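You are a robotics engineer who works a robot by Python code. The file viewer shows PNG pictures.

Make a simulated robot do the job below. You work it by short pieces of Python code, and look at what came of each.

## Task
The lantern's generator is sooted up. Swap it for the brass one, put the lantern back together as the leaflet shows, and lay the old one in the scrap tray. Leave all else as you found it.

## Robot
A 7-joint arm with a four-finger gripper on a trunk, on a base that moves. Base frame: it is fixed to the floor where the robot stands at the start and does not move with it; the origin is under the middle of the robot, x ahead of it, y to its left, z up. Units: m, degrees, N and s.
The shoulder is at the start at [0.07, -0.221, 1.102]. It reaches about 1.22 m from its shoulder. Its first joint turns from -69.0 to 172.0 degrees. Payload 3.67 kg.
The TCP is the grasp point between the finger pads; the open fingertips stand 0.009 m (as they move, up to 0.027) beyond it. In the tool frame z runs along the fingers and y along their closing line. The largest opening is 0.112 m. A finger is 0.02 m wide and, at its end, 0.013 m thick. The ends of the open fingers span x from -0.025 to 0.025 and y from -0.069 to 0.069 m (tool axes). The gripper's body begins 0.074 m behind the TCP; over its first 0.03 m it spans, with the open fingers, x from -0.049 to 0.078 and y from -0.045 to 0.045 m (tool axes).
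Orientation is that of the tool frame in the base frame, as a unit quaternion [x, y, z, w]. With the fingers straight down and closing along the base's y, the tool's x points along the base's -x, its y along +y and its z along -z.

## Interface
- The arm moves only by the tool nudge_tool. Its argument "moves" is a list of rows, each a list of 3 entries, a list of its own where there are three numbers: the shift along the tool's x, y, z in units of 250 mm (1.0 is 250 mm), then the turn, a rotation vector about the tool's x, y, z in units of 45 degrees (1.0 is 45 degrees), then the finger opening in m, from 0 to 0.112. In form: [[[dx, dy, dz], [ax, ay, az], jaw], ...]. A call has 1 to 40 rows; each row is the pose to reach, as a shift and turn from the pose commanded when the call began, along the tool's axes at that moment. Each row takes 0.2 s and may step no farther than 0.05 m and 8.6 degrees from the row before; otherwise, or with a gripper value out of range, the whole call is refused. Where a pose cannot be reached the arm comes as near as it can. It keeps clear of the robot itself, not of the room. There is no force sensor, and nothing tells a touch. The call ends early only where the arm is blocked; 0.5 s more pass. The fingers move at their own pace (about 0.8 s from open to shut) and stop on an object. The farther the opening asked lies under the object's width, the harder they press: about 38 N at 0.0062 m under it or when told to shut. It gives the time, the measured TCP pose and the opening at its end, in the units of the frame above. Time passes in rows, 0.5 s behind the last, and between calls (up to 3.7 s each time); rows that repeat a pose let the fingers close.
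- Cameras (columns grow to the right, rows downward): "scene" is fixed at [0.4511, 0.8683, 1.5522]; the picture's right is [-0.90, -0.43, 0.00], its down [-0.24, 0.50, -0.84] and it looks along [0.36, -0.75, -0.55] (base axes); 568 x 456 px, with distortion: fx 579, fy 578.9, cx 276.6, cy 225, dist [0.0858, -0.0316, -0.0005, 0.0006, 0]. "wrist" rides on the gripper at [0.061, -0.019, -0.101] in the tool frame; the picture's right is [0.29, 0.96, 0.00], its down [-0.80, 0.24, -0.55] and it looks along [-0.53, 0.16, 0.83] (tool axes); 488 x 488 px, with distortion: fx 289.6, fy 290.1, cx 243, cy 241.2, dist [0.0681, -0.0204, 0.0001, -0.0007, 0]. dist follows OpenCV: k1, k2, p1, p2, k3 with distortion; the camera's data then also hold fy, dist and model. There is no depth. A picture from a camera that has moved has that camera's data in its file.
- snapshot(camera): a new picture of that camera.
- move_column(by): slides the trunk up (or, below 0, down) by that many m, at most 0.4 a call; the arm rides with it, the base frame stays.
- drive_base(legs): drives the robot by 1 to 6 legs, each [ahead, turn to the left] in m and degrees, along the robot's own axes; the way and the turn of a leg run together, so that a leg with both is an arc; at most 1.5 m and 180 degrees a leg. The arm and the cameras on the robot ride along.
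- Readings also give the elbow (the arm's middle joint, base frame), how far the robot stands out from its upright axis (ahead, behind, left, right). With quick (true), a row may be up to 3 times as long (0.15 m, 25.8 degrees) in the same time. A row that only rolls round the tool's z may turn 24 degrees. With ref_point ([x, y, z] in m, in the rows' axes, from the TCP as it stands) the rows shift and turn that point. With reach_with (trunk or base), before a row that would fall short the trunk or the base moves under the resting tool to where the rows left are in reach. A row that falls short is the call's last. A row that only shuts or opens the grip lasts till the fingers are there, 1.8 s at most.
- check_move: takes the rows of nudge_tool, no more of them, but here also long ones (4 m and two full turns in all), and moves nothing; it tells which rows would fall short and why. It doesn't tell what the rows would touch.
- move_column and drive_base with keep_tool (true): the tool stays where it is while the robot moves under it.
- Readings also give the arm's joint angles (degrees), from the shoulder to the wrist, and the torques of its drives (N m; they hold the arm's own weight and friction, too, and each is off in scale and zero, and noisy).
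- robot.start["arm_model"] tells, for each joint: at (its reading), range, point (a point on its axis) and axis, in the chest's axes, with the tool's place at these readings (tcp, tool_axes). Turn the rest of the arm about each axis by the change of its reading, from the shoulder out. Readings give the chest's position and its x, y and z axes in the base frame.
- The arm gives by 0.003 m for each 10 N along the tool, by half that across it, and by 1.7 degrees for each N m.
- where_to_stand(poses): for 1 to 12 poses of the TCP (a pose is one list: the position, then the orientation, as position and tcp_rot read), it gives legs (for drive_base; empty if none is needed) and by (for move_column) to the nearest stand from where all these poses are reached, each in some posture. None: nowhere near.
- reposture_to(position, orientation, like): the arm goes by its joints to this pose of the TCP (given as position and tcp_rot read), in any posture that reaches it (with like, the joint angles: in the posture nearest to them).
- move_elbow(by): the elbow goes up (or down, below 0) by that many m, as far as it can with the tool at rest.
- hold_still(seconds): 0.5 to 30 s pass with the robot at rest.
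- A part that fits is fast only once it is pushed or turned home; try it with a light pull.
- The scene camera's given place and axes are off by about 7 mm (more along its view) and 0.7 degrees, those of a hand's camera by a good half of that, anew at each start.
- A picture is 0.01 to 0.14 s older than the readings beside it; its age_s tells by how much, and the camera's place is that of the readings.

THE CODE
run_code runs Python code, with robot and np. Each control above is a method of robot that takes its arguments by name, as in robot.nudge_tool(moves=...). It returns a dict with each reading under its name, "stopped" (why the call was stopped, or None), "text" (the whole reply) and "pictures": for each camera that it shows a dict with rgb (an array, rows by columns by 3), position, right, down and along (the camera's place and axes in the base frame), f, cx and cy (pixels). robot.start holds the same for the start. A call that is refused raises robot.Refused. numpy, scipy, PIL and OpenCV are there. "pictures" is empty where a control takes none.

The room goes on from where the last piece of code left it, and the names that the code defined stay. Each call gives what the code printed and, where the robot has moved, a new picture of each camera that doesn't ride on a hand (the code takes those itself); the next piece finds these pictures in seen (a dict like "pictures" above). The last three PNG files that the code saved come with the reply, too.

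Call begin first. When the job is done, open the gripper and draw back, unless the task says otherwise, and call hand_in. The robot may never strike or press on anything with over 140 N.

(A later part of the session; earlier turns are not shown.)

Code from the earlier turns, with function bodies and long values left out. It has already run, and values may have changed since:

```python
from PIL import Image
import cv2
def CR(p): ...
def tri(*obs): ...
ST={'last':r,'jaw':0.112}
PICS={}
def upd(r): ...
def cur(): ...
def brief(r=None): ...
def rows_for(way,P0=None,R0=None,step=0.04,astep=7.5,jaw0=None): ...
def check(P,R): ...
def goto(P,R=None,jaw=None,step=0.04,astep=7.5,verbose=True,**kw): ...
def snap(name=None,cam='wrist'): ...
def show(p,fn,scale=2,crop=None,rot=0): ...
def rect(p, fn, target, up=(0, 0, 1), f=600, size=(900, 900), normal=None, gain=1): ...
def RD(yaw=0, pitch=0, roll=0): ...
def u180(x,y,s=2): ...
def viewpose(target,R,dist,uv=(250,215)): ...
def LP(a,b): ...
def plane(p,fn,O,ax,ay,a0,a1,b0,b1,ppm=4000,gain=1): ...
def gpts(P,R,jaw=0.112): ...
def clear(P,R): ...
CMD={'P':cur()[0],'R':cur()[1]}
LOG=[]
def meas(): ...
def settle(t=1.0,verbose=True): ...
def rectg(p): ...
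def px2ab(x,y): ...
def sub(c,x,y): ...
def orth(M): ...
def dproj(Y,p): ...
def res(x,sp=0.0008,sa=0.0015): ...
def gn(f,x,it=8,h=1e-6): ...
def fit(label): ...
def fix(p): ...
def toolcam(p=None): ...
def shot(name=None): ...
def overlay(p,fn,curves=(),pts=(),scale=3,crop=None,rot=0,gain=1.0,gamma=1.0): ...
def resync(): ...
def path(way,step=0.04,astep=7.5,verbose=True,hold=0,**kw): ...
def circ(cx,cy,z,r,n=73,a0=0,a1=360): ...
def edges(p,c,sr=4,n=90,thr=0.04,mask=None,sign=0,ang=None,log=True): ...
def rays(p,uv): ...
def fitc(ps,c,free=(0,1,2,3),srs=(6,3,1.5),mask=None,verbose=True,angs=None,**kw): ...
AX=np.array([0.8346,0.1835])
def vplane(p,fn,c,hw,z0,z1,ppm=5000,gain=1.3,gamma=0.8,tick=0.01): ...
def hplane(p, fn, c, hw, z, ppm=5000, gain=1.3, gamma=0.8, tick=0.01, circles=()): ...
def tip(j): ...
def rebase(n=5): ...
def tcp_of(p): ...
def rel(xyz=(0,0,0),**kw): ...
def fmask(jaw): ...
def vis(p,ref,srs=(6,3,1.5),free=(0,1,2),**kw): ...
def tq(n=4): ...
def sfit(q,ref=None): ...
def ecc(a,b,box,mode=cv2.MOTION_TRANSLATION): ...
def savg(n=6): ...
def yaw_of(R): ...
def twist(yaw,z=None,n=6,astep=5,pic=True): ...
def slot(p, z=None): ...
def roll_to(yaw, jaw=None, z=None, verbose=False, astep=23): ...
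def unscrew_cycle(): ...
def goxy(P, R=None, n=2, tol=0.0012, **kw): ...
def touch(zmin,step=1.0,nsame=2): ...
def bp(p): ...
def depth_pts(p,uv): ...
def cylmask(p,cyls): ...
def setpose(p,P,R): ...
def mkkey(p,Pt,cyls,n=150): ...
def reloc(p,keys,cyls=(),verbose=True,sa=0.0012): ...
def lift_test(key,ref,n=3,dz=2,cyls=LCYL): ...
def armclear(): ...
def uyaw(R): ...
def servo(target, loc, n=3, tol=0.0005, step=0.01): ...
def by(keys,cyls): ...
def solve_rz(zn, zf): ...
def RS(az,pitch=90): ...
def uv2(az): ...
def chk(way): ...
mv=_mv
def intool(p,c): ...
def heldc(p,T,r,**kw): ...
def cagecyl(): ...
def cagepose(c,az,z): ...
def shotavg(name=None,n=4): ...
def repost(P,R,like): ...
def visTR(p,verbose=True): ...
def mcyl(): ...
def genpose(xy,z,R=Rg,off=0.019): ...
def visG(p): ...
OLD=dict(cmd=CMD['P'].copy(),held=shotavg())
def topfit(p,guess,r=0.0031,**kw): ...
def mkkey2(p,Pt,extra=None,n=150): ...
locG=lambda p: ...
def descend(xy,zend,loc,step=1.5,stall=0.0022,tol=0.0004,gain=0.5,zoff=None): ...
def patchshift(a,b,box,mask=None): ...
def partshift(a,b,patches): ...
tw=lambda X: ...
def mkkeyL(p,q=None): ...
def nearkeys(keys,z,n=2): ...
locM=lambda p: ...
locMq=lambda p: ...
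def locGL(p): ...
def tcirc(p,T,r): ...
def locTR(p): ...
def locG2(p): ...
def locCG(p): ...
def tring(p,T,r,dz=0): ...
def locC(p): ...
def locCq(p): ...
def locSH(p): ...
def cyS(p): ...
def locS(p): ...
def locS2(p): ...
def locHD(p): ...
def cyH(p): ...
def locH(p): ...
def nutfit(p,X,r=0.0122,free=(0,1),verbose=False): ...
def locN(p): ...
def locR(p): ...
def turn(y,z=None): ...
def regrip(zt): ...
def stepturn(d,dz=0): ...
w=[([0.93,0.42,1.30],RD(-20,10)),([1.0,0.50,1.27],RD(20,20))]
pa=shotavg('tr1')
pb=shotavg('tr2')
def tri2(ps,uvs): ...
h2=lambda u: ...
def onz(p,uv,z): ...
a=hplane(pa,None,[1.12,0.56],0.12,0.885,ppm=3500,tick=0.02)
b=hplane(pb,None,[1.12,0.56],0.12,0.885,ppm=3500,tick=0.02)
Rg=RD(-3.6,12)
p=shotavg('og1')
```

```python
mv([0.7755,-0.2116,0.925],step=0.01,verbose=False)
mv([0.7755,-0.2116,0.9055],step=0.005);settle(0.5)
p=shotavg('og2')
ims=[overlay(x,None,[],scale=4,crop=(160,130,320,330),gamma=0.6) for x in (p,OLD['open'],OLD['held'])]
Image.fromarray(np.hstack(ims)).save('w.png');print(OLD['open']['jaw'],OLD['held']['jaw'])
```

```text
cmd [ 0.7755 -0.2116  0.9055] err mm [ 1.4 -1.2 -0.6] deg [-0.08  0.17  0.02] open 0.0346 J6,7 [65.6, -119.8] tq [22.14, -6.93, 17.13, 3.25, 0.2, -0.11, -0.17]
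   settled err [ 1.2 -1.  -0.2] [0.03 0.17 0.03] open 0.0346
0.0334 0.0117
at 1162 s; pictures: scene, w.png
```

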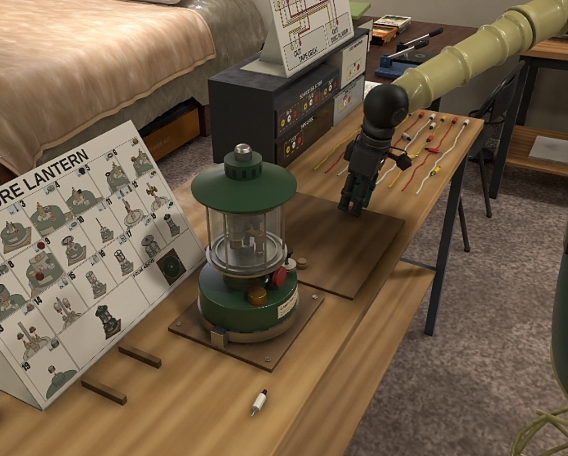

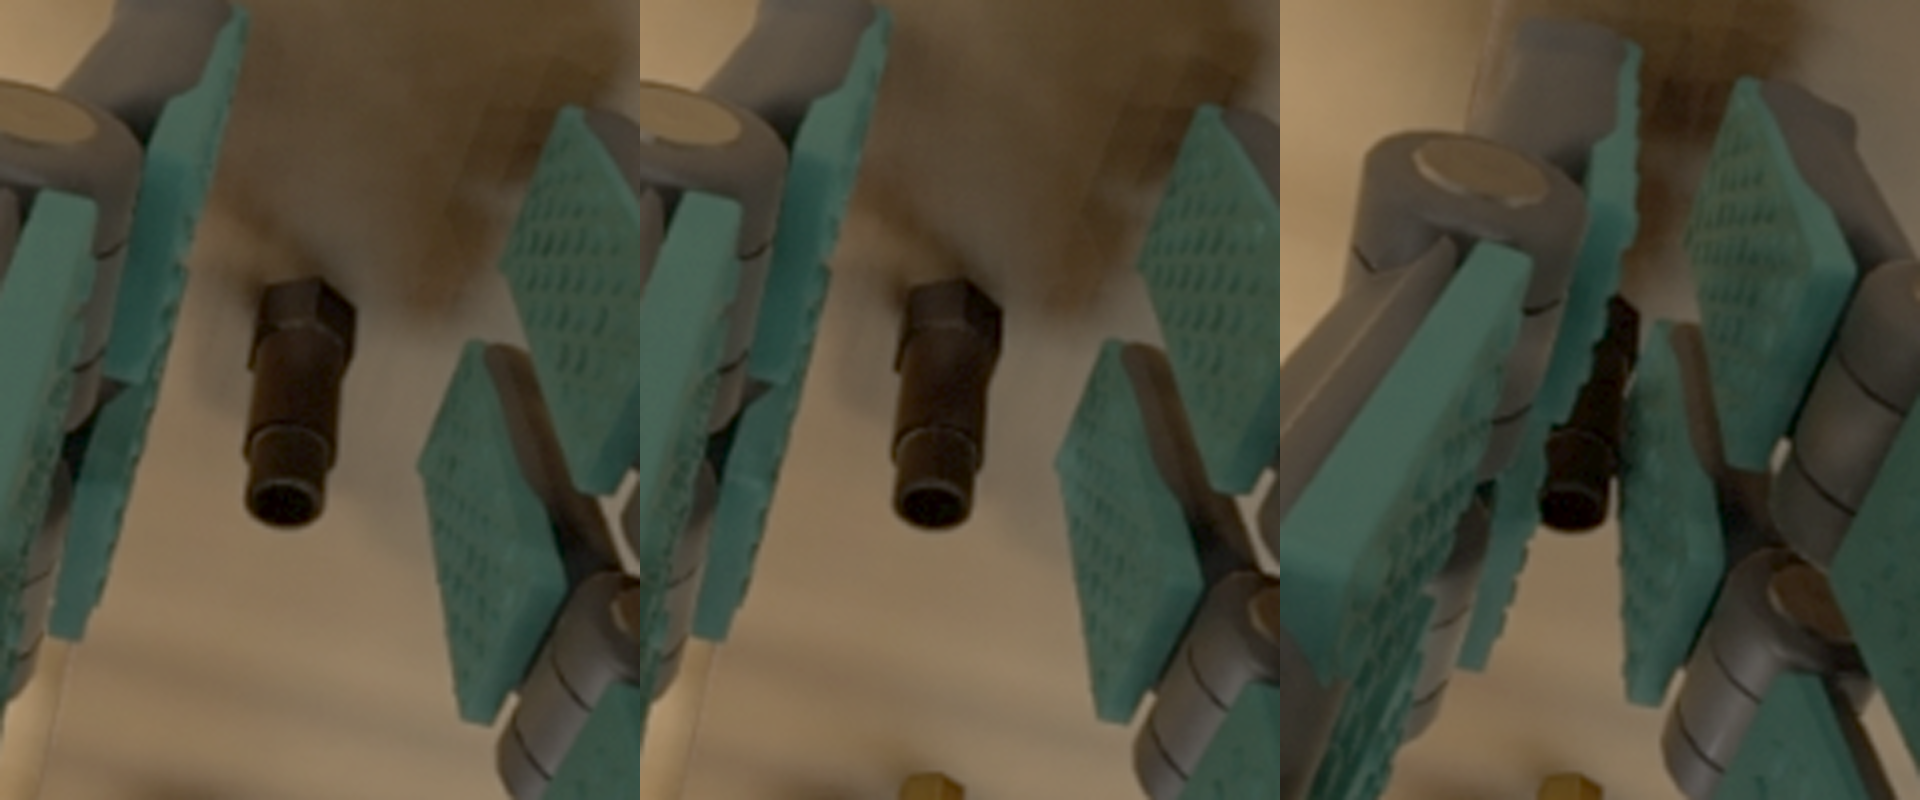

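```python
rel((0,-0.6,-0.3),verbose=False)
mv(jaw=0.004,hold=3);settle(0.5,False)
rel((0,0,25),step=0.006);settle(0.5,False);p=shotavg('og3')
mv([0.78,-0.19,1.10],step=0.035,verbose=False)
mv([0.80,-0.05,1.30],step=0.04);settle(0.5,False);p2=shotavg('og4')
ims=[overlay(x,None,[],scale=4,crop=(160,130,320,330),gamma=0.6) for x in (p,p2,OLD['held'])]
Image.fromarray(np.hstack(ims)).save('w.png')
Rt=RS(-3,55);PT=np.array([1.115,0.567,0.908])
r=robot.where_to_stand(poses=[list(map(float,np.r_[PT,Rt.as_quat()])),list(map(float,np.r_[PT+[-0.08,0,0.12],Rt.as_quat()]))]);print(r['text'])
```

```text
cmd [ 0.7755 -0.2122  0.9052] err mm [ 0.3 -0.3 -0.9] deg [0.03 0.17 0.03] open 0.0114 J6,7 [65.5, -120.0] tq [22.1, -7.1, 18.28, 3.01, 0.11, 0.09, -0.5]
cmd [ 0.7755 -0.2122  0.9302] err mm [ 1.6 -0.1 -0.2] deg [0.03 0.17 0.03] open 0.0114 J6,7 [67.8, -120.9] tq [23.21, -8.79, 17.49, 1.11, 0.0, 0.08, -0.2]
cmd [ 0.8  -0.05  1.3 ] err mm [ 0.8  1.4 -1.7] deg [ 0.16  0.05 -0.07] open 0.0114 J6,7 [92.0, -111.6] tq [28.52, -13.12, 18.45, -7.56, 0.02, 0.14, -0.25]
legs: [[0.0, 26.6], [0.1677, 0.0], [0.0, -26.6]]
by: 0.0
at 1171 s; pictures: scene, w.png
```

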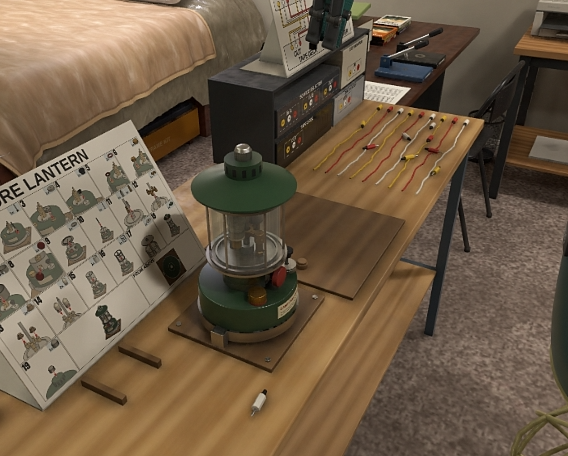

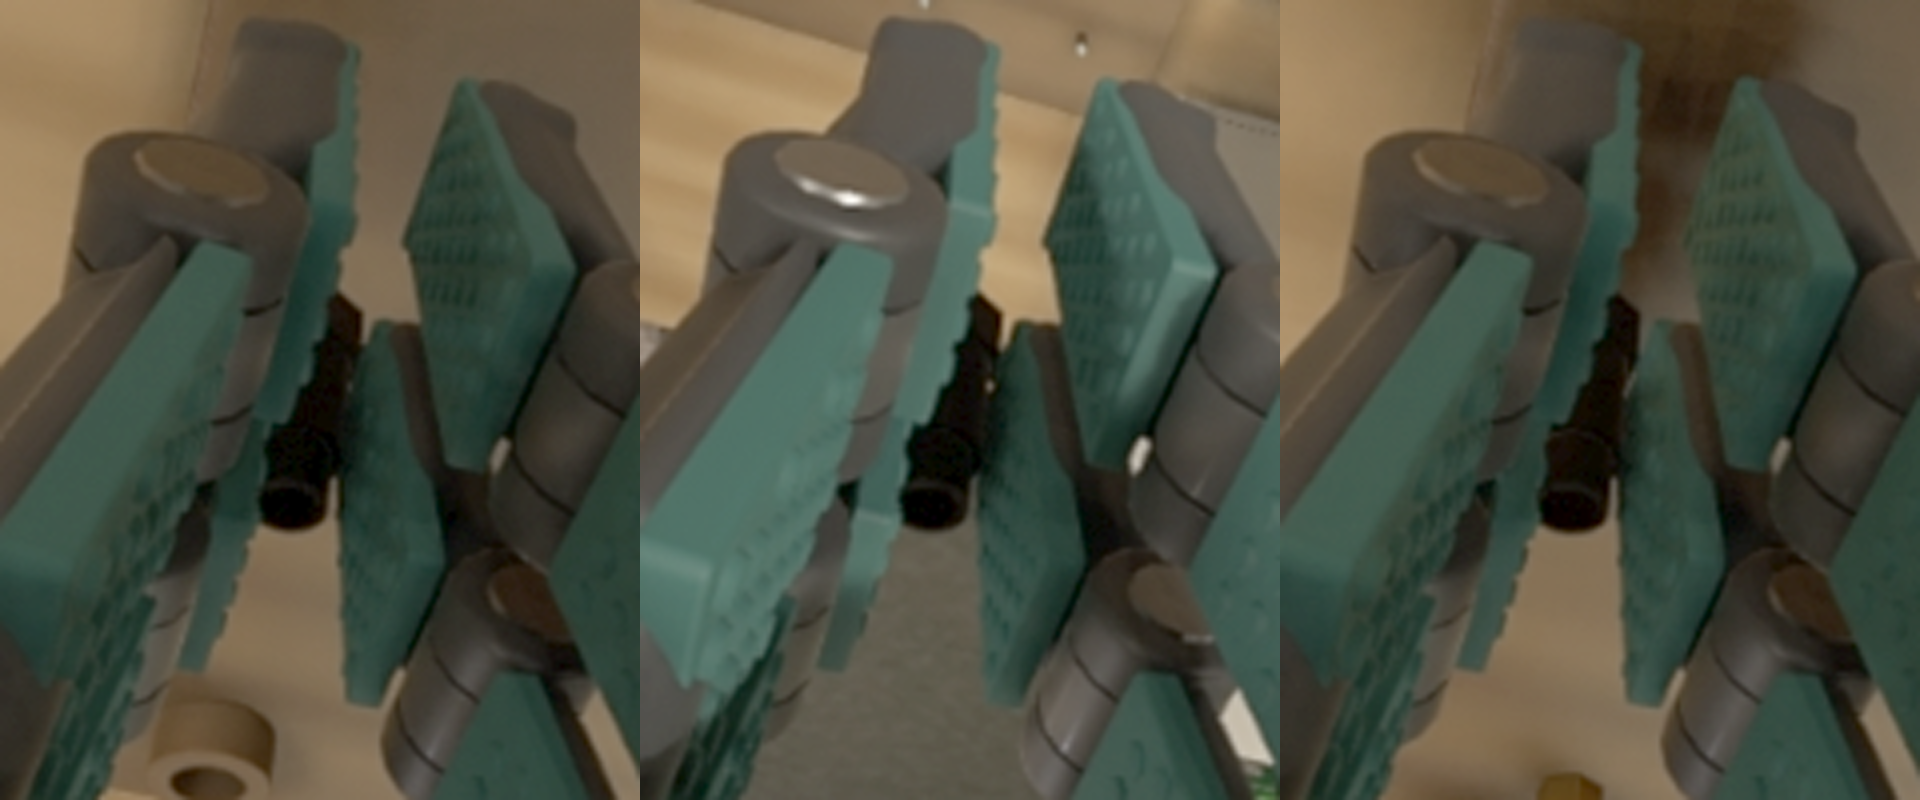

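```python
mv([0.80,-0.05,1.34],verbose=False)
r=upd(robot.drive_base(legs=[[0.0,35.0]]));print(r['text']);settle(0.5,False);resync();print(CMD)
r=robot.where_to_stand(poses=[list(map(float,np.r_[PT,Rt.as_quat()])),list(map(float,np.r_[PT+[-0.08,0,0.12],Rt.as_quat()]))]);print(r['text']);armclear()
```

```text
clock: 1174.4
position: [0.8172, 0.3349, 1.3404]
tcp_rot: [-0.266, 0.958, 0.028, 0.1]
opening: 0.0114
joint angles: [130.9, 56.7, 78.7, 119.9, 109.6, 94.5, -112.8]
joint torques: [28.75, -14.75, 17.73, -6.97, 0.02, 0.37, -0.32]
elbow: [0.8248, -0.1583, 1.4614]
trunk travel left (down, up): [-0.71, 0.13]
robot x, y, heading: [0.1974, 0.171, 36.2]
stands out: [0.63, 0.28, 0.3, 0.721]
chest position: [0.1978, 0.1707, 1.2615]
chest axes: [[0.8083, 0.5888, -0.0005], [-0.5888, 0.8083, 0.0005], [0.0007, -0.0002, 1.0]]
{'P': array([0.8175, 0.3341, 1.3404]), 'R': Rotation.from_matrix(array([[-0.839 , -0.5139,  0.1789],
                            [-0.5026,  0.8578,  0.1073],
                            [-0.2086,  0.0001, -0.978 ]]))}
legs: []
by: 0.0
elbow [ 0.8241 -0.1596  1.4623] forearm axis to lantern 0.349
at 1175 s; pictures: scene
```

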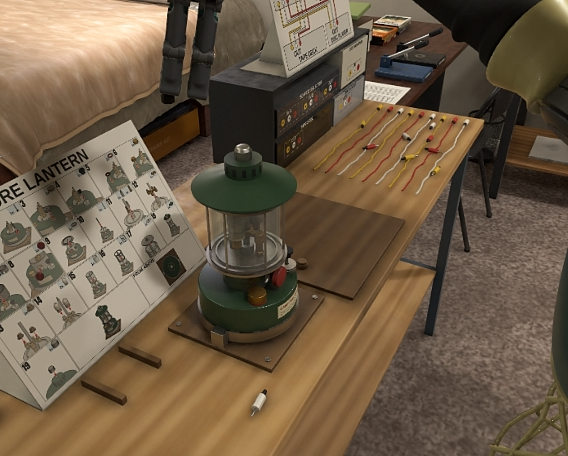

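```python
def clear2():
    P,R=cur();W=P-0.222*R.apply([0,0,1]);E=np.array(ST['last']['elbow']);C=np.array(ST['last']['chest position']);Ax=np.array(ST['last']['chest axes']);S=C+0.07*Ax[0]-0.2214*Ax[1]
    s=np.linspace(0,1,60)[:,None];out=[]
    LE=np.array([[1.008,0.4905,0.86],[1.16,0.482,1.12],[1.137,0.058,1.12]]);lp=np.vstack([LE[0]+(LE[1]-LE[0])*s,LE[1]+(LE[2]-LE[1])*s])
    for nm,a,b in [('upper',S,E),('fore',E,W),('hand',W,P)]:
        pts=a+(b-a)*s;rr=np.linalg.norm(pts[:,:2]-AX,axis=1)
        d=min(np.hypot(np.maximum(rr-0.028,0),np.maximum(pts[:,2]-1.186,0)).min(),np.hypot(np.maximum(rr-0.08,0),np.maximum(pts[:,2]-1.125,0)).min())
        dl=np.linalg.norm(pts[:,None]-lp[None],axis=2).min();out.append((nm,round(float(d),3),round(float(dl),3)))
    print('tcp',P,'elbow',E,out,ST['last']['joint angles']);return min(out[0][1],out[1][1])
mv([0.85,0.46,1.32],RD(-60,0),step=0.04,verbose=False);clear2()
mv([0.88,0.54,1.28],RD(-183,0),step=0.04,verbose=False);clear2()
w=[([0.98,0.565,1.20],RS(-3,30)),([1.04,0.57,1.08],RS(-3,55)),(PT+[0,0,0.05],Rt),(PT,Rt)]
chk(w)
r=upd(robot.move_elbow(by=0.12));clear2();chk(w)
```

```text
tcp [0.8506 0.4607 1.3193] elbow [ 0.8288 -0.0227  1.5315] [('upper', 0.332, 0.52), ('fore', 0.349, 0.513), ('hand', 0.277, 0.367)] [130.9, 39.6, 67.2, 101.3, 120.7, 89.3, -28.8]
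tcp [0.8795 0.541  1.2788] elbow [0.7748 0.0806 1.6003] [('upper', 0.354, 0.6), ('fore', 0.377, 0.476), ('hand', 0.32, 0.328)] [137.2, 24.7, 47.1, 91.8, 133.3, 74.9, 83.3]
every row is in reach
tcp [0.8805 0.54   1.2782] elbow [0.663  0.1506 1.6886] [('upper', 0.401, 0.709), ('fore', 0.426, 0.474), ('hand', 0.319, 0.326)] [148.7, 9.2, 23.7, 91.7, 158.4, 63.4, 65.3]
every row is in reach
at 1184 s; pictures: scene
```

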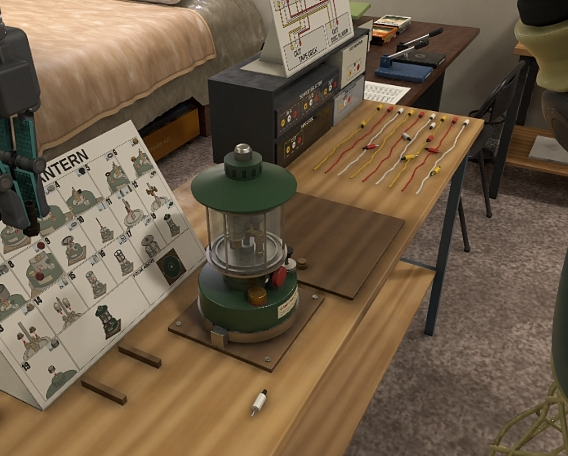

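```python
for P_,R_ in [([0.94,0.56,1.24],RS(-3,18)),([0.98,0.565,1.22],RS(-3,36)),([1.02,0.57,1.20],RS(-3,55)),([1.03,0.572,1.12],Rt),([1.05,0.572,1.04],Rt)]:
    mv(P_,R_,step=0.025,astep=5,verbose=False)
    if clear2()<0.17: print('halt');break
settle(0.5,False);p=shotavg('tr3')
a=overlay(p,'w.png',[np.array([[1.062,0.514,0.885],[1.067,0.621,0.885],[1.214,0.613,0.885],[1.206,0.504,0.885],[1.062,0.514,0.885]])],scale=2,rot=180,gamma=0.8)
```

```text
tcp [0.9386 0.5597 1.2403] elbow [0.6719 0.1833 1.6699] [('upper', 0.396, 0.699), ('fore', 0.407, 0.448), ('hand', 0.331, 0.263)] [145.2, 6.9, 23.9, 92.5, 137.3, 53.6, 78.7]
tcp [0.9814 0.5653 1.2176] elbow [0.6169 0.2558 1.6766] [('upper', 0.403, 0.729), ('fore', 0.4, 0.425), ('hand', 0.342, 0.22)] [146.3, -3.9, 14.2, 95.7, 125.0, 40.3, 92.2]
tcp [1.0217 0.5703 1.2007] elbow [0.621  0.2906 1.6464] [('upper', 0.396, 0.72), ('fore', 0.371, 0.394), ('hand', 0.35, 0.183)] [141.9, -6.7, 13.3, 97.4, 92.0, 43.4, 122.4]
tcp [1.0299 0.5728 1.1191] elbow [0.6451 0.3271 1.6007] [('upper', 0.381, 0.691), ('fore', 0.33, 0.347), ('hand', 0.331, 0.143)] [135.4, -8.4, 11.1, 96.8, 85.5, 42.2, 131.3]
tcp [1.0508 0.5727 1.039 ] elbow [0.674  0.3567 1.542 ] [('upper', 0.35, 0.638), ('fore', 0.295, 0.291), ('hand', 0.322, 0.102)] [127.7, -9.5, 8.1, 93.5, 80.0, 40.9, 138.3]
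at 1192 s; pictures: scene, w.png
```

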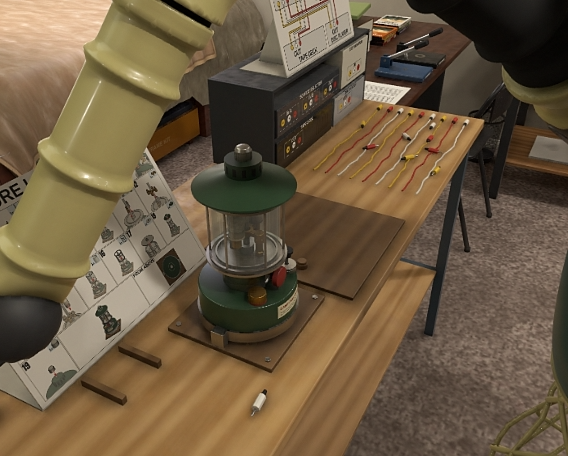

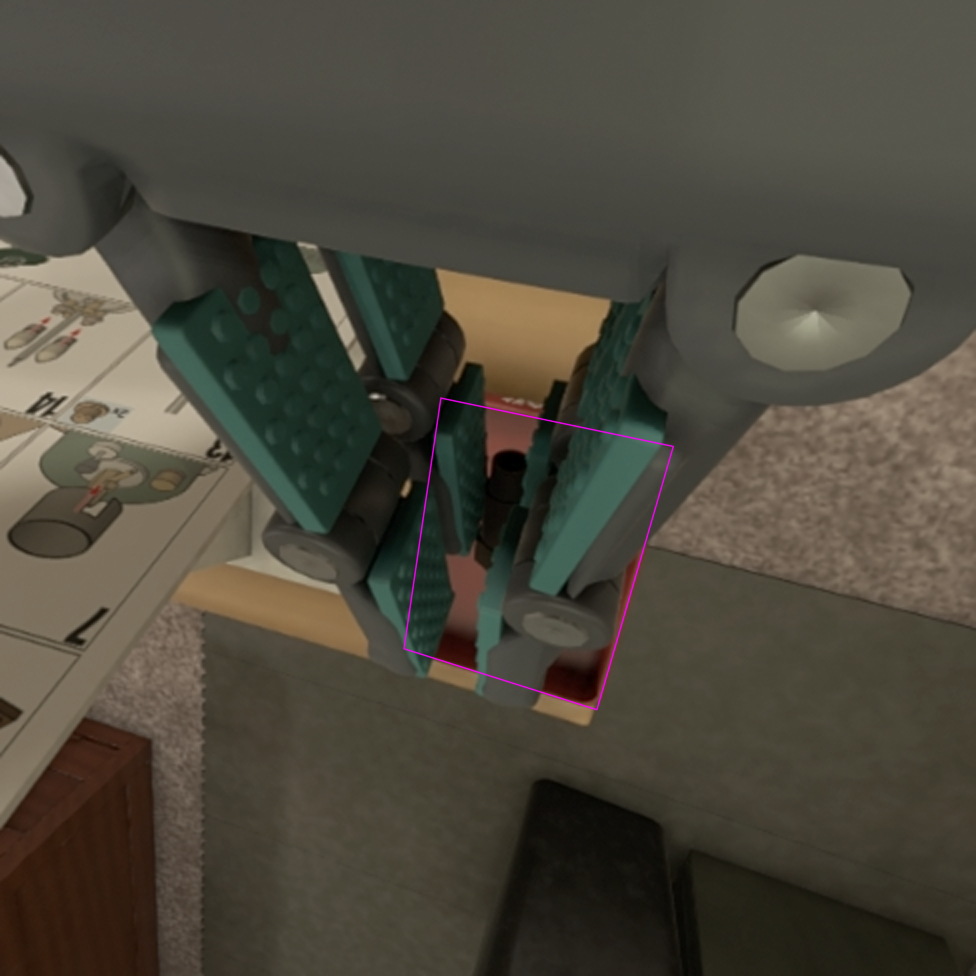

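```python
for P_ in [[1.09,0.570,0.985],[1.118,0.568,0.945],[1.124,0.567,0.928],[1.124,0.567,0.915]]:
    mv(P_,Rt,step=0.012,verbose=False)
    if clear2()<0.17: print('halt');break
settle(0.5);p=shotavg('tr4')
TRAY=np.array([[1.062,0.514,0.885],[1.067,0.621,0.885],[1.214,0.613,0.885],[1.206,0.504,0.885],[1.062,0.514,0.885]])
a=overlay(p,'w.png',[TRAY],scale=2,rot=180,gamma=0.8)
```

```text
tcp [1.0895 0.5709 0.9832] elbow [0.7081 0.3653 1.4941] [('upper', 0.316, 0.581), ('fore', 0.269, 0.233), ('hand', 0.323, 0.085)] [120.8, -8.4, 5.6, 87.5, 77.0, 39.7, 139.6]
tcp [1.1177 0.5679 0.9445] elbow [0.7316 0.369  1.4563] [('upper', 0.289, 0.539), ('fore', 0.25, 0.191), ('hand', 0.326, 0.083)] [115.9, -7.0, 4.5, 82.8, 75.1, 39.2, 139.8]
tcp [1.1229 0.5664 0.9288] elbow [0.7368 0.3717 1.4416] [('upper', 0.279, 0.526), ('fore', 0.244, 0.18), ('hand', 0.326, 0.082)] [114.2, -6.7, 4.3, 81.4, 74.3, 39.2, 140.3]
tcp [1.1251 0.5667 0.9133] elbow [0.7421 0.3783 1.4286] [('upper', 0.272, 0.515), ('fore', 0.24, 0.171), ('hand', 0.327, 0.082)] [112.8, -7.1, 3.7, 80.5, 73.9, 38.9, 141.3]
   settled err [ 1.1 -0.3 -1.6] [0.05 0.07 0.18] open 0.0114
at 1198 s; pictures: scene, w.png
```

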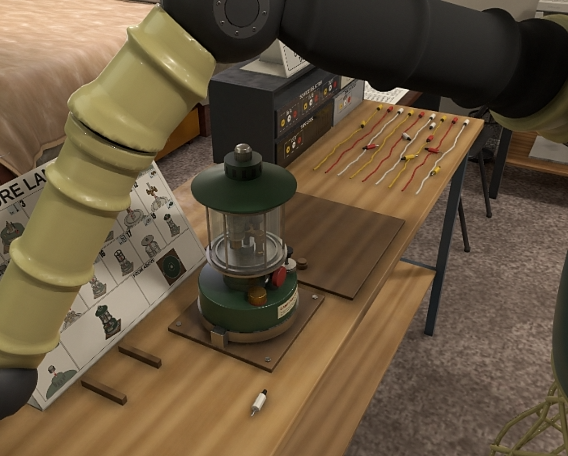

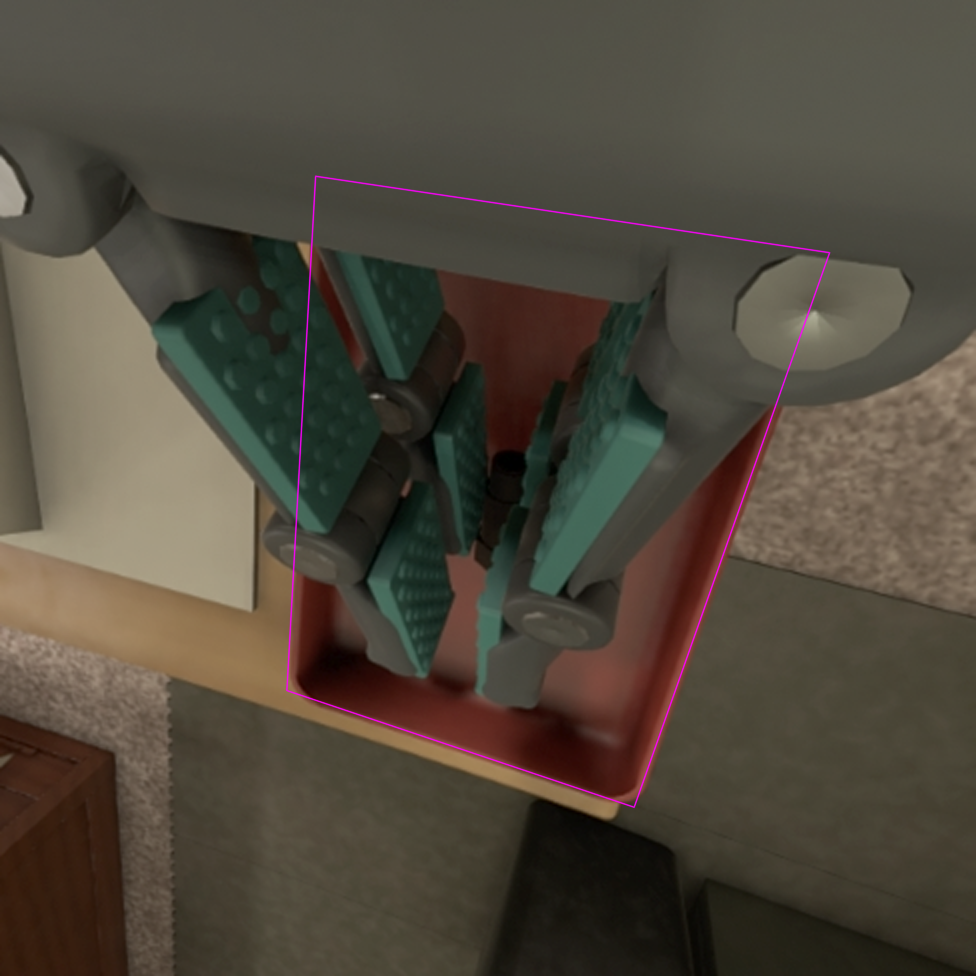

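```python
def patch(p): return cv2.GaussianBlur(p['rgb'][203:268,222:256].astype(np.float32).mean(2),(0,0),0.7)
ref=patch(p);log=[]
same=0
for i in range(12):
    Pp=cur()[0];rel((0,0,-1.0),verbose=False);q=shot();P=cur()[0]
    d=float(np.abs(patch(q)-ref).mean());log.append((round(CMD['P'][2]*1000,1),round(P[2]*1000,1),ST['last']['joint torques'][0],ST['last']['joint torques'][5],round(d,2)))
    same=same+1 if (abs(P[2]-Pp[2])<0.00025 and np.abs(P-Pp).max()<0.0006) else 0
    if same>=1: print('contact');break
for l in log: print(l)
q=shotavg('tr5')
ims=[overlay(x,None,[],scale=6,crop=(190,150,300,290),gamma=0.6,rot=180) for x in (p,q)]
Image.fromarray(np.hstack(ims)).save('w.png')
```

```text
contact
(np.float64(914.0), np.float64(913.2), 53.44, 1.35, 0.56)
at 1198 s; pictures: scene, w.png
```

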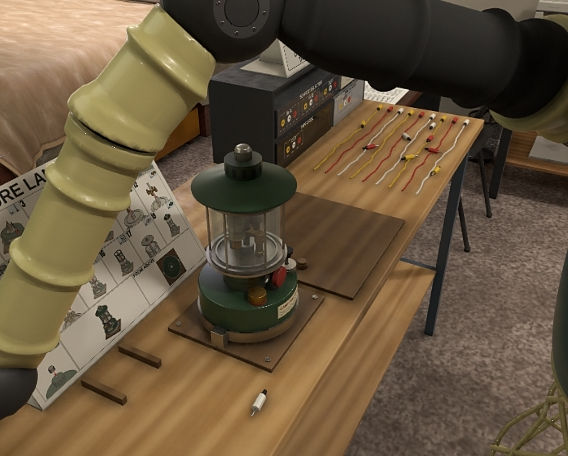

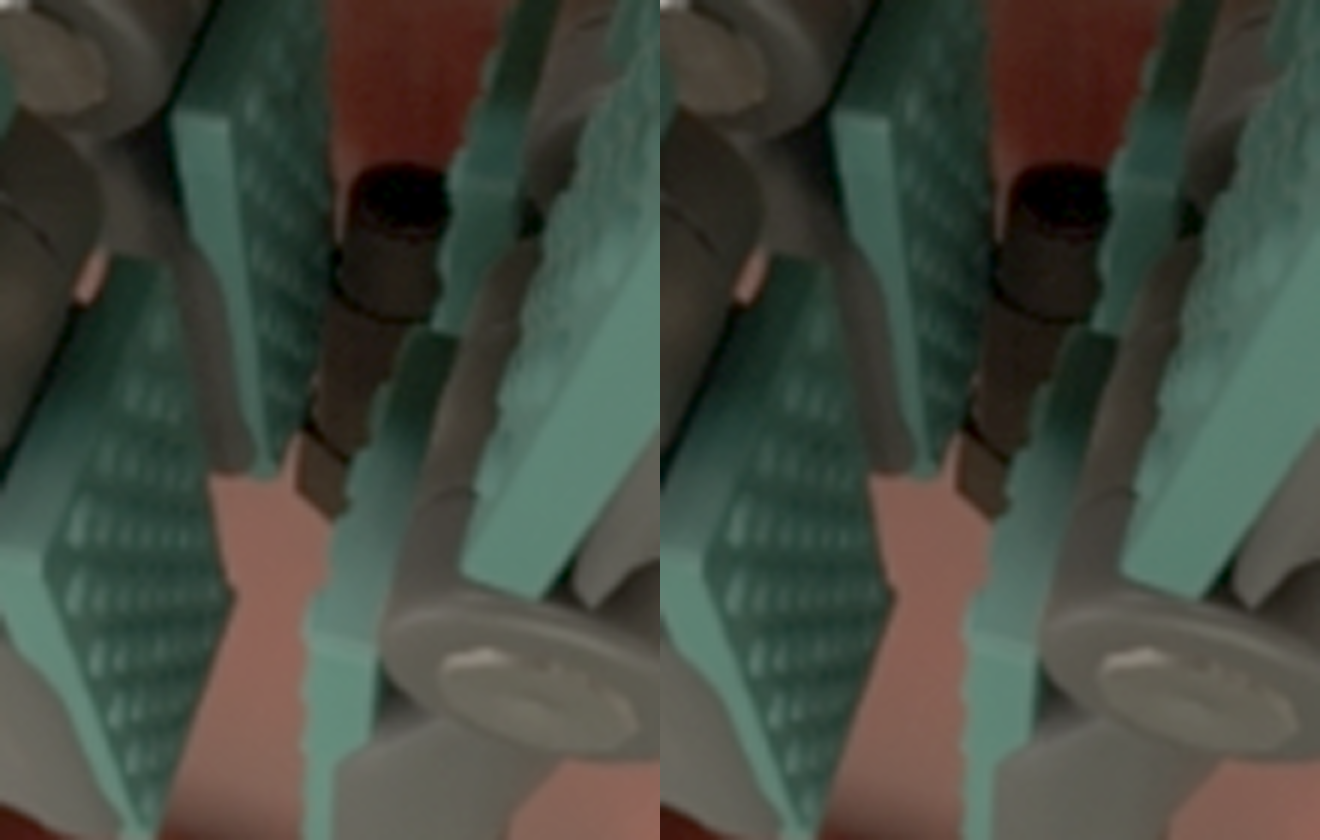

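```python
log=[];same=0
for i in range(11):
    Pp=cur()[0];rel((0,0,-1.0),verbose=False);q=shot();P=cur()[0]
    d=float(np.abs(patch(q)-ref).mean());log.append((round(float(CMD['P'][2])*1000,1),round(float(P[2])*1000,1),ST['last']['joint torques'][0],ST['last']['joint torques'][5],round(d,2)))
    same=same+1 if (abs(P[2]-Pp[2])<0.00025 and np.abs(P-Pp).max()<0.0006) else 0
    if same>=2 or d>3.5: print('contact');break
for l in log: print(l)
q=shotavg('tr5')
ims=[overlay(x,None,[],scale=6,crop=(190,150,300,290),gamma=0.6,rot=180) for x in (p,q)]
Image.fromarray(np.hstack(ims)).save('w.png')
```

```text
(913.0, 911.9, 52.88, 1.66, 2.45)
(912.0, 911.0, 52.3, 1.5, 0.75)
(911.0, 908.2, 53.93, 1.45, 0.94)
(910.0, 909.5, 54.19, 1.65, 1.71)
(909.0, 907.2, 54.14, 1.55, 1.11)
(908.0, 907.1, 53.1, 1.37, 1.48)
(907.0, 906.2, 53.36, 1.62, 2.83)
(906.0, 906.4, 53.78, 1.43, 3.2)
(905.0, 906.1, 49.32, 1.14, 2.08)
(904.0, 906.2, 50.06, 1.15, 1.92)
(903.0, 906.0, 47.61, 0.29, 2.48)
at 1203 s; pictures: scene, w.png
```

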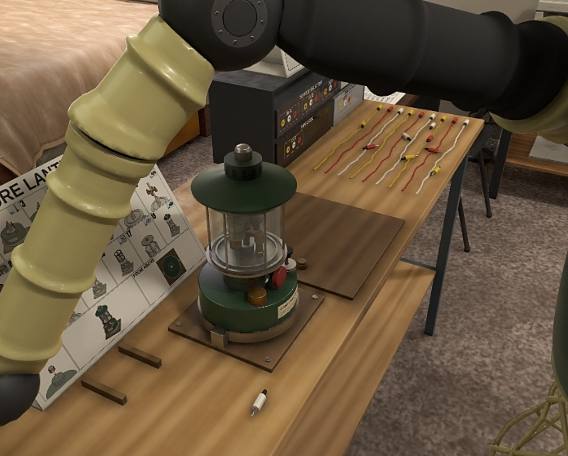

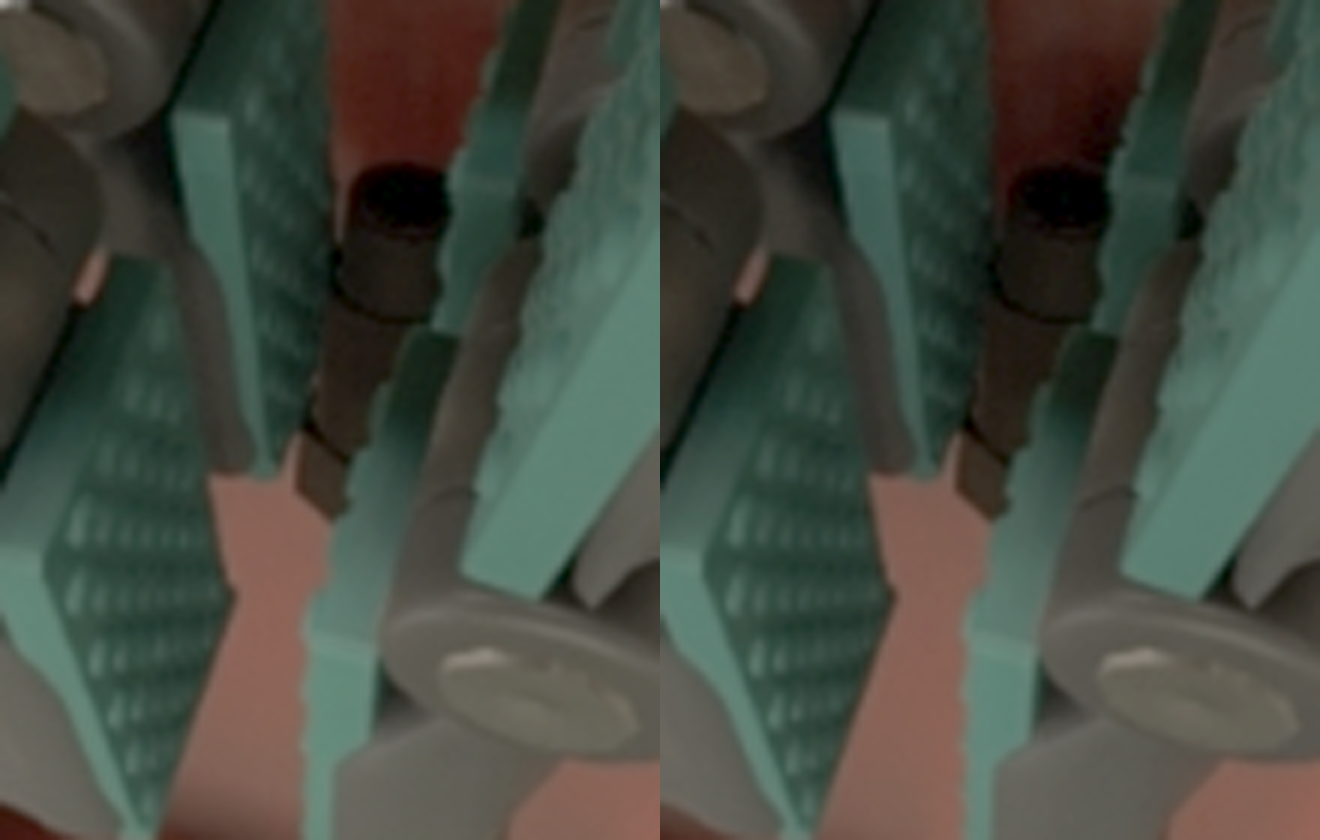

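```python
rel((0,0,3.6),verbose=False);settle(0.5)
mv(jaw=0.018,hold=2,verbose=False)
mv(jaw=0.036,hold=2);settle(1.0,False)
p=shotavg('tr6')
mv([1.115,0.568,0.945],step=0.01,verbose=False);clear2()
mv([1.09,0.570,0.985],step=0.015,verbose=False);settle(0.5,False)
q=shotavg('tr7')
ims=[overlay(x,None,[],scale=3,crop=(110,70,410,370),gamma=0.7,rot=180) for x in (p,q)]
Image.fromarray(np.hstack(ims)).save('w.png')
```

```text
settled err [ 0.2  0.4 -0.3] [0.1  0.07 0.08] open 0.0114
cmd [1.124  0.567  0.9066] err mm [ 0.5  0.2 -0.2] deg [0.1  0.07 0.08] open 0.0356 J6,7 [39.1, 141.6] tq [52.95, 3.46, -0.8, -11.77, -0.23, 1.64, -0.37]
tcp [1.1154 0.5675 0.9443] elbow [0.7282 0.3709 1.4588] [('upper', 0.292, 0.544), ('fore', 0.252, 0.193), ('hand', 0.325, 0.083)] [116.1, -7.3, 4.3, 83.3, 75.1, 39.0, 140.3]
at 1210 s; pictures: scene, w.png
```

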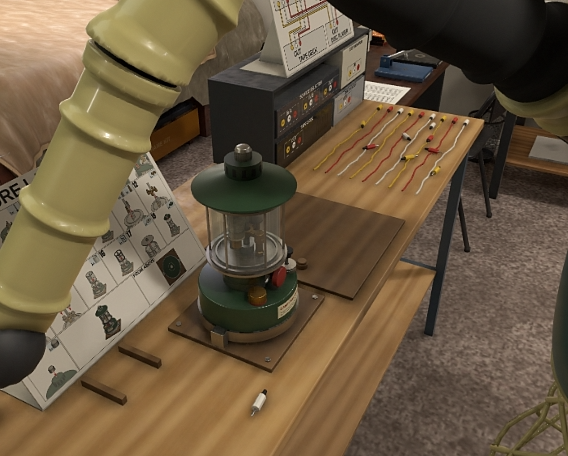

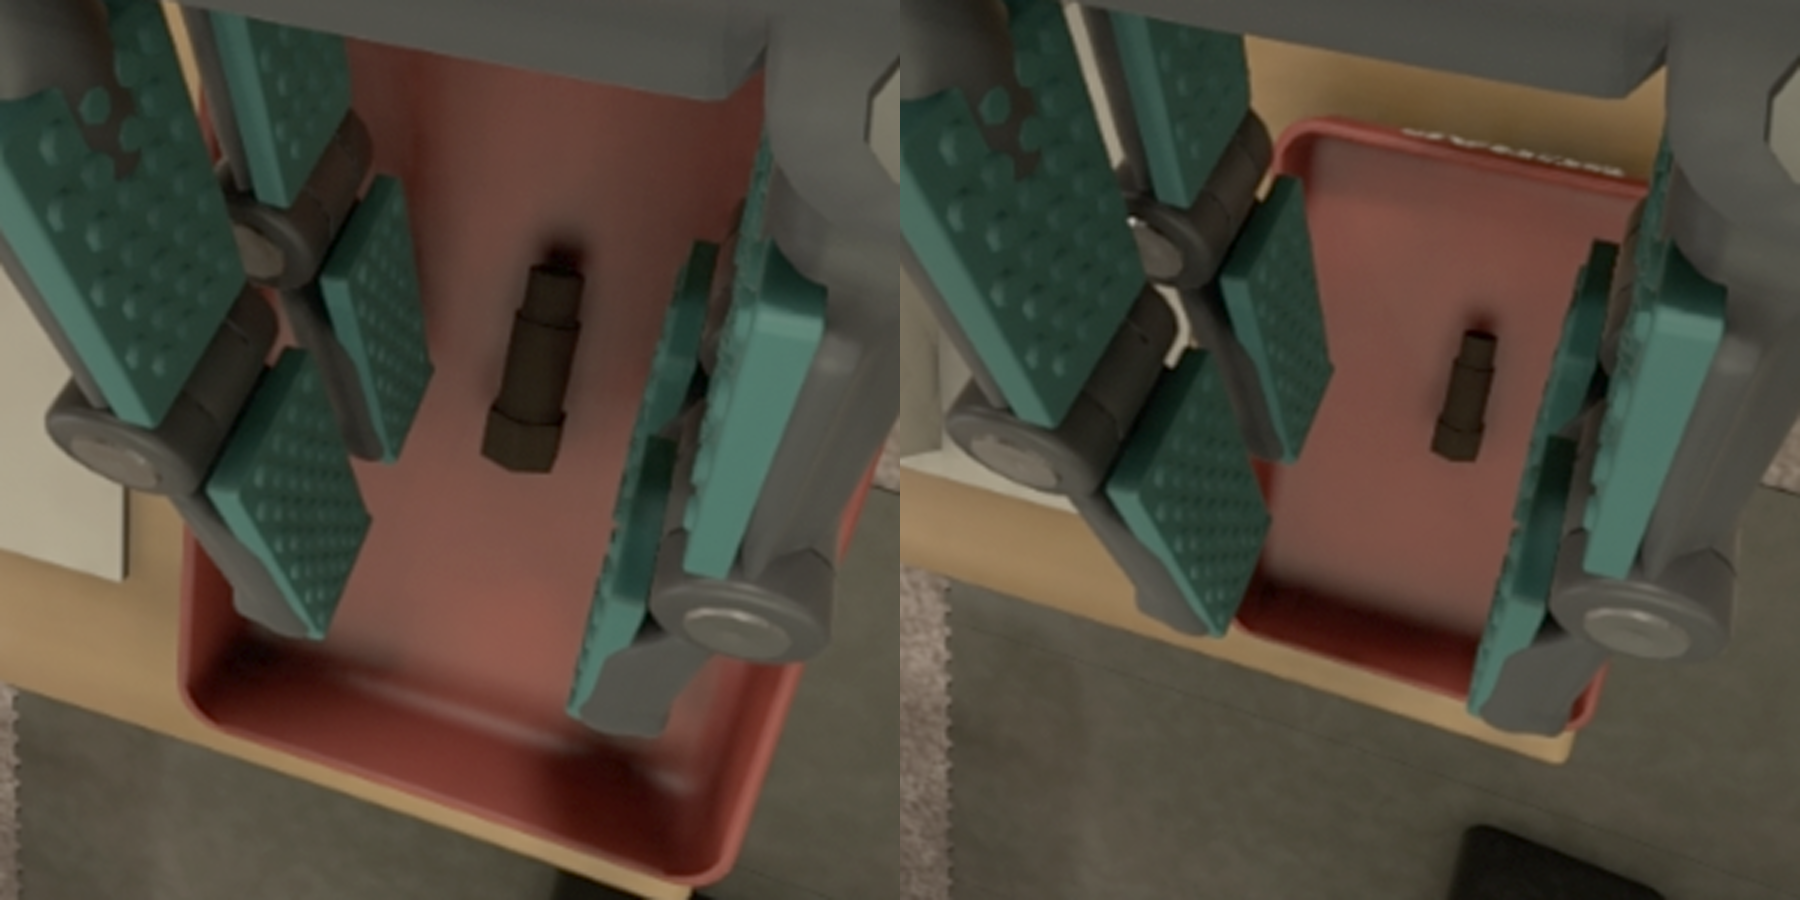

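```python
for P_,R_ in [([1.05,0.572,1.04],Rt),([1.03,0.572,1.12],Rt),([1.02,0.57,1.20],Rt)]:
    mv(P_,R_,step=0.025,astep=5,verbose=False)
mv(jaw=0.112,hold=3,verbose=False);settle(0.5,False);clear2()
p=shotavg('tr8');overlay(p,'w.png',[],scale=2,rot=180,gamma=0.8)
for P_,R_ in [([0.98,0.565,1.22],RS(-3,36)),([0.94,0.56,1.24],RS(-3,18)),([0.88,0.54,1.28],RD(-183,0))]:
    mv(P_,R_,step=0.025,astep=6,verbose=False)
clear2()
mv([0.85,0.46,1.32],RD(-60,0),step=0.04,verbose=False);clear2()
mv([0.8175,0.334,1.34],RD(20,12),step=0.04,verbose=False);clear2()
```

```text
tcp [1.0223 0.5694 1.2001] elbow [0.6273 0.2882 1.6465] [('upper', 0.394, 0.717), ('fore', 0.37, 0.393), ('hand', 0.35, 0.182)] [141.9, -6.2, 13.5, 97.4, 91.7, 43.6, 122.1]
tcp [0.8822 0.5425 1.2795] elbow [0.7445 0.0987 1.6324] [('upper', 0.374, 0.639), ('fore', 0.397, 0.476), ('hand', 0.322, 0.326)] [141.4, 20.3, 39.4, 91.5, 140.0, 70.7, 78.5]
tcp [0.8515 0.4606 1.319 ] elbow [ 0.8164 -0.0172  1.5508] [('upper', 0.343, 0.542), ('fore', 0.36, 0.52), ('hand', 0.277, 0.366)] [134.5, 38.1, 61.7, 101.1, 123.8, 86.3, -30.7]
tcp [0.8179 0.3342 1.3404] elbow [ 0.8094 -0.1574  1.4975] [('upper', 0.364, 0.544), ('fore', 0.35, 0.525), ('hand', 0.198, 0.4)] [137.5, 54.7, 70.3, 119.7, 111.0, 92.2, -103.2]
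at 1225 s; pictures: scene, w.png
```

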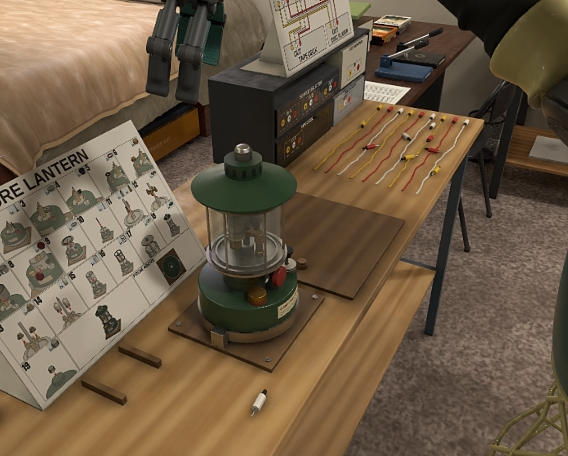

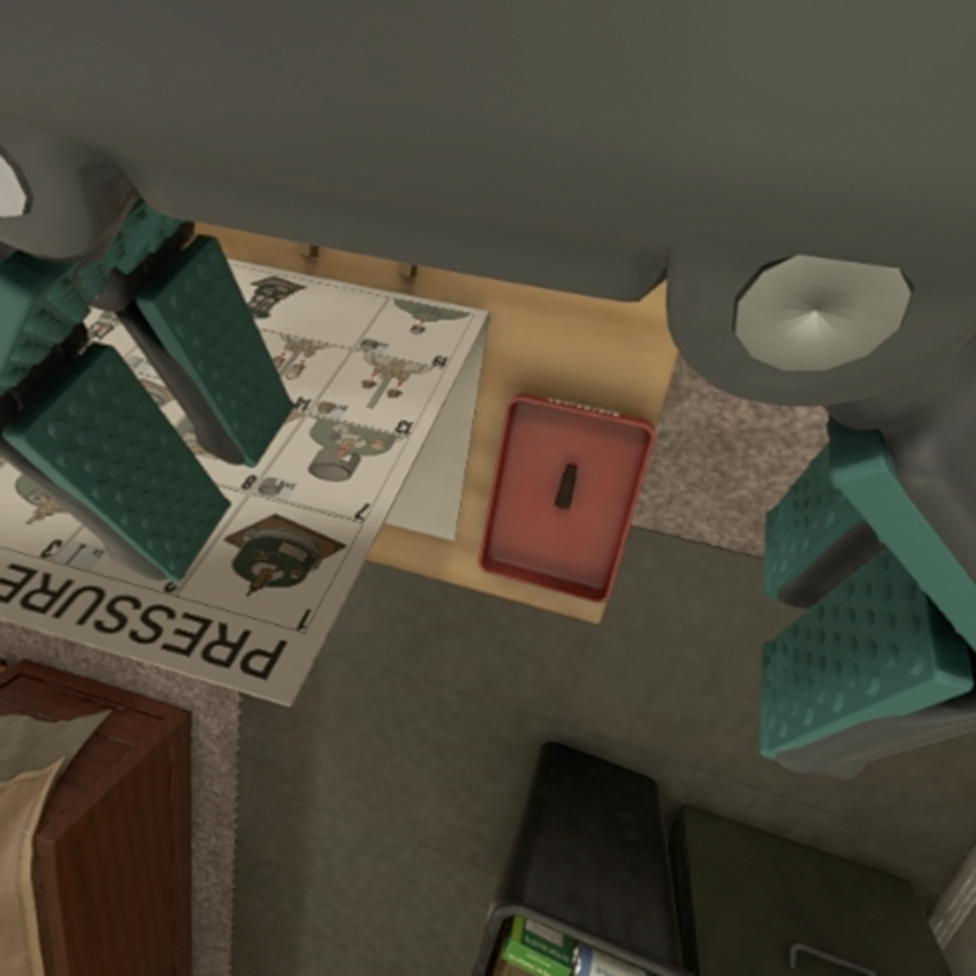

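```python
r=upd(robot.drive_base(legs=[[0.0,-35.0]]));print(r['stopped'],r['robot x, y, heading']);settle(0.5,False);resync();clear2()
f=PICS['f1'];print(f['cmd'][0] if 'cmd' in f else None,f['meas'][0],f['meas'][1].apply([0,0,1]),f['meas'][1].apply([1,0,0]),f['position'],f['jaw'])
for i,(Pc,Rc_,Pm,Rm,r) in enumerate(LOG[:30]):
    print(i,(Pc*1000).round(),Rc_.apply([0,0,1]).round(2),r['joint angles'],r['elbow'])
overlay(f,'w8.png',[],scale=2,rot=180,gamma=0.8);
```

```text
None [0.199, 0.17, 1.2]
tcp [ 0.7998 -0.0523  1.3384] elbow [ 0.5105 -0.4495  1.4994] [('upper', 0.548, 0.848), ('fore', 0.425, 0.587), ('hand', 0.26, 0.417)] [137.5, 54.6, 70.3, 119.6, 111.0, 92.2, -103.0]
[0.6437 0.1486 1.1016] [0.6628 0.2027 1.2168] [ 0.564  -0.0076 -0.8258] [-0.8258 -0.0024 -0.564 ] [0.5598 0.1868 1.2685] 0.1121
0 [ 800. -135. 1320.] [ 0.17 -0.   -0.98] [123.5, 67.2, 81.0, 122.5, 104.3, 96.4, -123.3] [0.4862, -0.5072, 1.4313]
1 [ 930.  390. 1320.] [ 0.34  0.   -0.94] [117.2, 7.9, 81.7, 89.2, 97.3, 83.9, -98.4] [0.7379, -0.0731, 1.5365]
2 [1010.  389. 1106.] [ 0.64 -0.   -0.77] [107.6, 4.9, 65.8, 93.5, 64.6, 68.5, -80.4] [0.776, -0.0452, 1.4466]
3 [1016.  379. 1098.] [ 0.64 -0.   -0.77] [114.5, 1.6, 56.0, 93.4, 69.8, 59.5, -146.7] [0.7516, -0.0232, 1.4984]
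4 [1043.  399. 1063.] [ 0.57  0.   -0.82] [107.2, 1.1, 60.6, 84.9, 72.6, 61.2, -120.5] [0.7733, -0.0165, 1.4366]
5 [1041.  390. 1061.] [ 0.42  0.   -0.91] [104.0, 3.3, 65.7, 81.2, 81.9, 65.0, -96.7] [0.7825, -0.0317, 1.4126]
6 [1010.  389. 1106.] [ 0.64  0.   -0.77] [106.0, 5.5, 67.2, 93.2, 63.0, 69.5, -36.3] [0.7788, -0.0518, 1.4368]
7 [1028.  389. 1085.] [ 0.71 -0.   -0.71] [99.0, 6.9, 72.3, 92.4, 51.9, 74.5, 7.8] [0.788, -0.0667, 1.3747]
8 [ 999.  389. 1114.] [ 0.71 -0.   -0.71] [93.1, 9.4, 82.4, 96.7, 46.9, 83.8, 48.9] [0.7947, -0.0839, 1.3284]
9 [1031.  388. 1097.] [ 0.77 -0.   -0.64] [83.9, 9.4, 90.1, 93.6, 34.2, 86.7, 87.6] [0.7907, -0.0864, 1.2451]
10 [ 997.  389. 1130.] [ 0.71  0.   -0.71] [76.6, 8.5, 102.9, 97.0, 32.5, 96.9, 119.2] [0.7803, -0.0774, 1.1839]
11 [ 990.  378. 1144.] [ 0.77 -0.   -0.64] [86.2, 11.1, 92.1, 100.6, 36.4, 92.2, 88.6] [0.7902, -0.0986, 1.2661]
12 [ 960.  378. 1314.] [ 0.77 -0.   -0.64] [96.0, 9.9, 101.2, 101.5, 47.5, 100.5, 84.2] [0.7887, -0.0909, 1.3586]
13 [ 900.  380. 1330.] [ 0.17 -0.   -0.98] [107.6, 8.8, 96.4, 88.0, 97.0, 98.4, -98.6] [0.7672, -0.0809, 1.4544]
14 [ 680.  250. 1330.] [ 0.34  0.   -0.94] [116.2, 23.7, 98.5, 127.8, 101.5, 95.9, -73.5] [0.7145, -0.2136, 1.5157]
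15 [ 644.  149. 1102.] [ 0.77  0.   -0.64] [113.5, 25.7, 88.1, 143.8, 79.3, 95.2, -61.0] [0.7204, -0.2275, 1.4874]
16 [ 750.  190. 1260.] [ 0.17  0.   -0.98] [109.2, 32.9, 93.5, 124.6, 101.2, 92.6, -86.6] [0.7107, -0.2889, 1.4461]
17 [ 835.  182. 1225.] [ 0.  0. -1.] [104.4, 32.1, 90.9, 111.2, 104.1, 93.4, -99.2] [0.7236, -0.2803, 1.4077]
18 [ 835.  182. 1225.] [-0.  0. -1.] [110.7, 32.1, 83.3, 111.5, 107.8, 87.7, -10.5] [0.7098, -0.2842, 1.4529]
19 [ 835.  182. 1225.] [ 0. -0. -1.] [118.3, 30.6, 74.1, 111.2, 112.6, 81.0, 76.8] [0.6924, -0.2712, 1.5106]
20 [ 800.  300. 1270.] [ 0.  0. -1.] [111.8, 19.5, 88.2, 105.9, 111.5, 89.6, -2.5] [0.742, -0.1745, 1.4821]
21 [ 800.  300. 1270.] [ 0.  0. -1.] [111.8, 19.5, 88.2, 105.8, 111.5, 89.6, -2.6] [0.742, -0.1745, 1.4821]
22 [ 800.  300. 1270.] [ 0.  0. -1.] [111.8, 19.6, 88.2, 105.8, 111.4, 89.6, -2.6] [0.742, -0.1745, 1.4821]
23 [ 800.  300. 1270.] [ 0.  0. -1.] [111.9, 19.4, 88.1, 105.7, 111.4, 89.7, -2.6] [0.7429, -0.1737, 1.4848]
24 [ 800.  300. 1270.] [ 0.  0. -1.] [111.9, 19.4, 88.1, 105.7, 111.4, 89.7, -2.7] [0.7429, -0.1737, 1.4848]
25 [ 800.  300. 1270.] [ 0.  0. -1.] [111.9, 19.5, 88.1, 105.8, 111.4, 89.7, -2.6] [0.7445, -0.1748, 1.4816]
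26 [ 800.  300. 1270.] [ 0.  0. -1.] [111.9, 19.4, 88.1, 105.8, 111.4, 89.7, -2.6] [0.7446, -0.174, 1.483]
27 [ 800.  300. 1270.] [ 0.  0. -1.] [111.9, 19.4, 88.1, 105.7, 111.5, 89.7, -2.7] [0.7446, -0.174, 1.483]
28 [ 835.  184. 1225.] [-0. -0. -1.] [120.7, 29.8, 71.2, 111.1, 114.0, 79.1, 95.8] [0.6836, -0.2664, 1.5224]
29 [ 835.  184. 1194.] [-0. -0. -1.] [119.2, 29.7, 69.7, 111.9, 112.1, 76.9, 96.4] [0.6928, -0.2659, 1.5156]
at 1228 s; pictures: scene, w8.png
```

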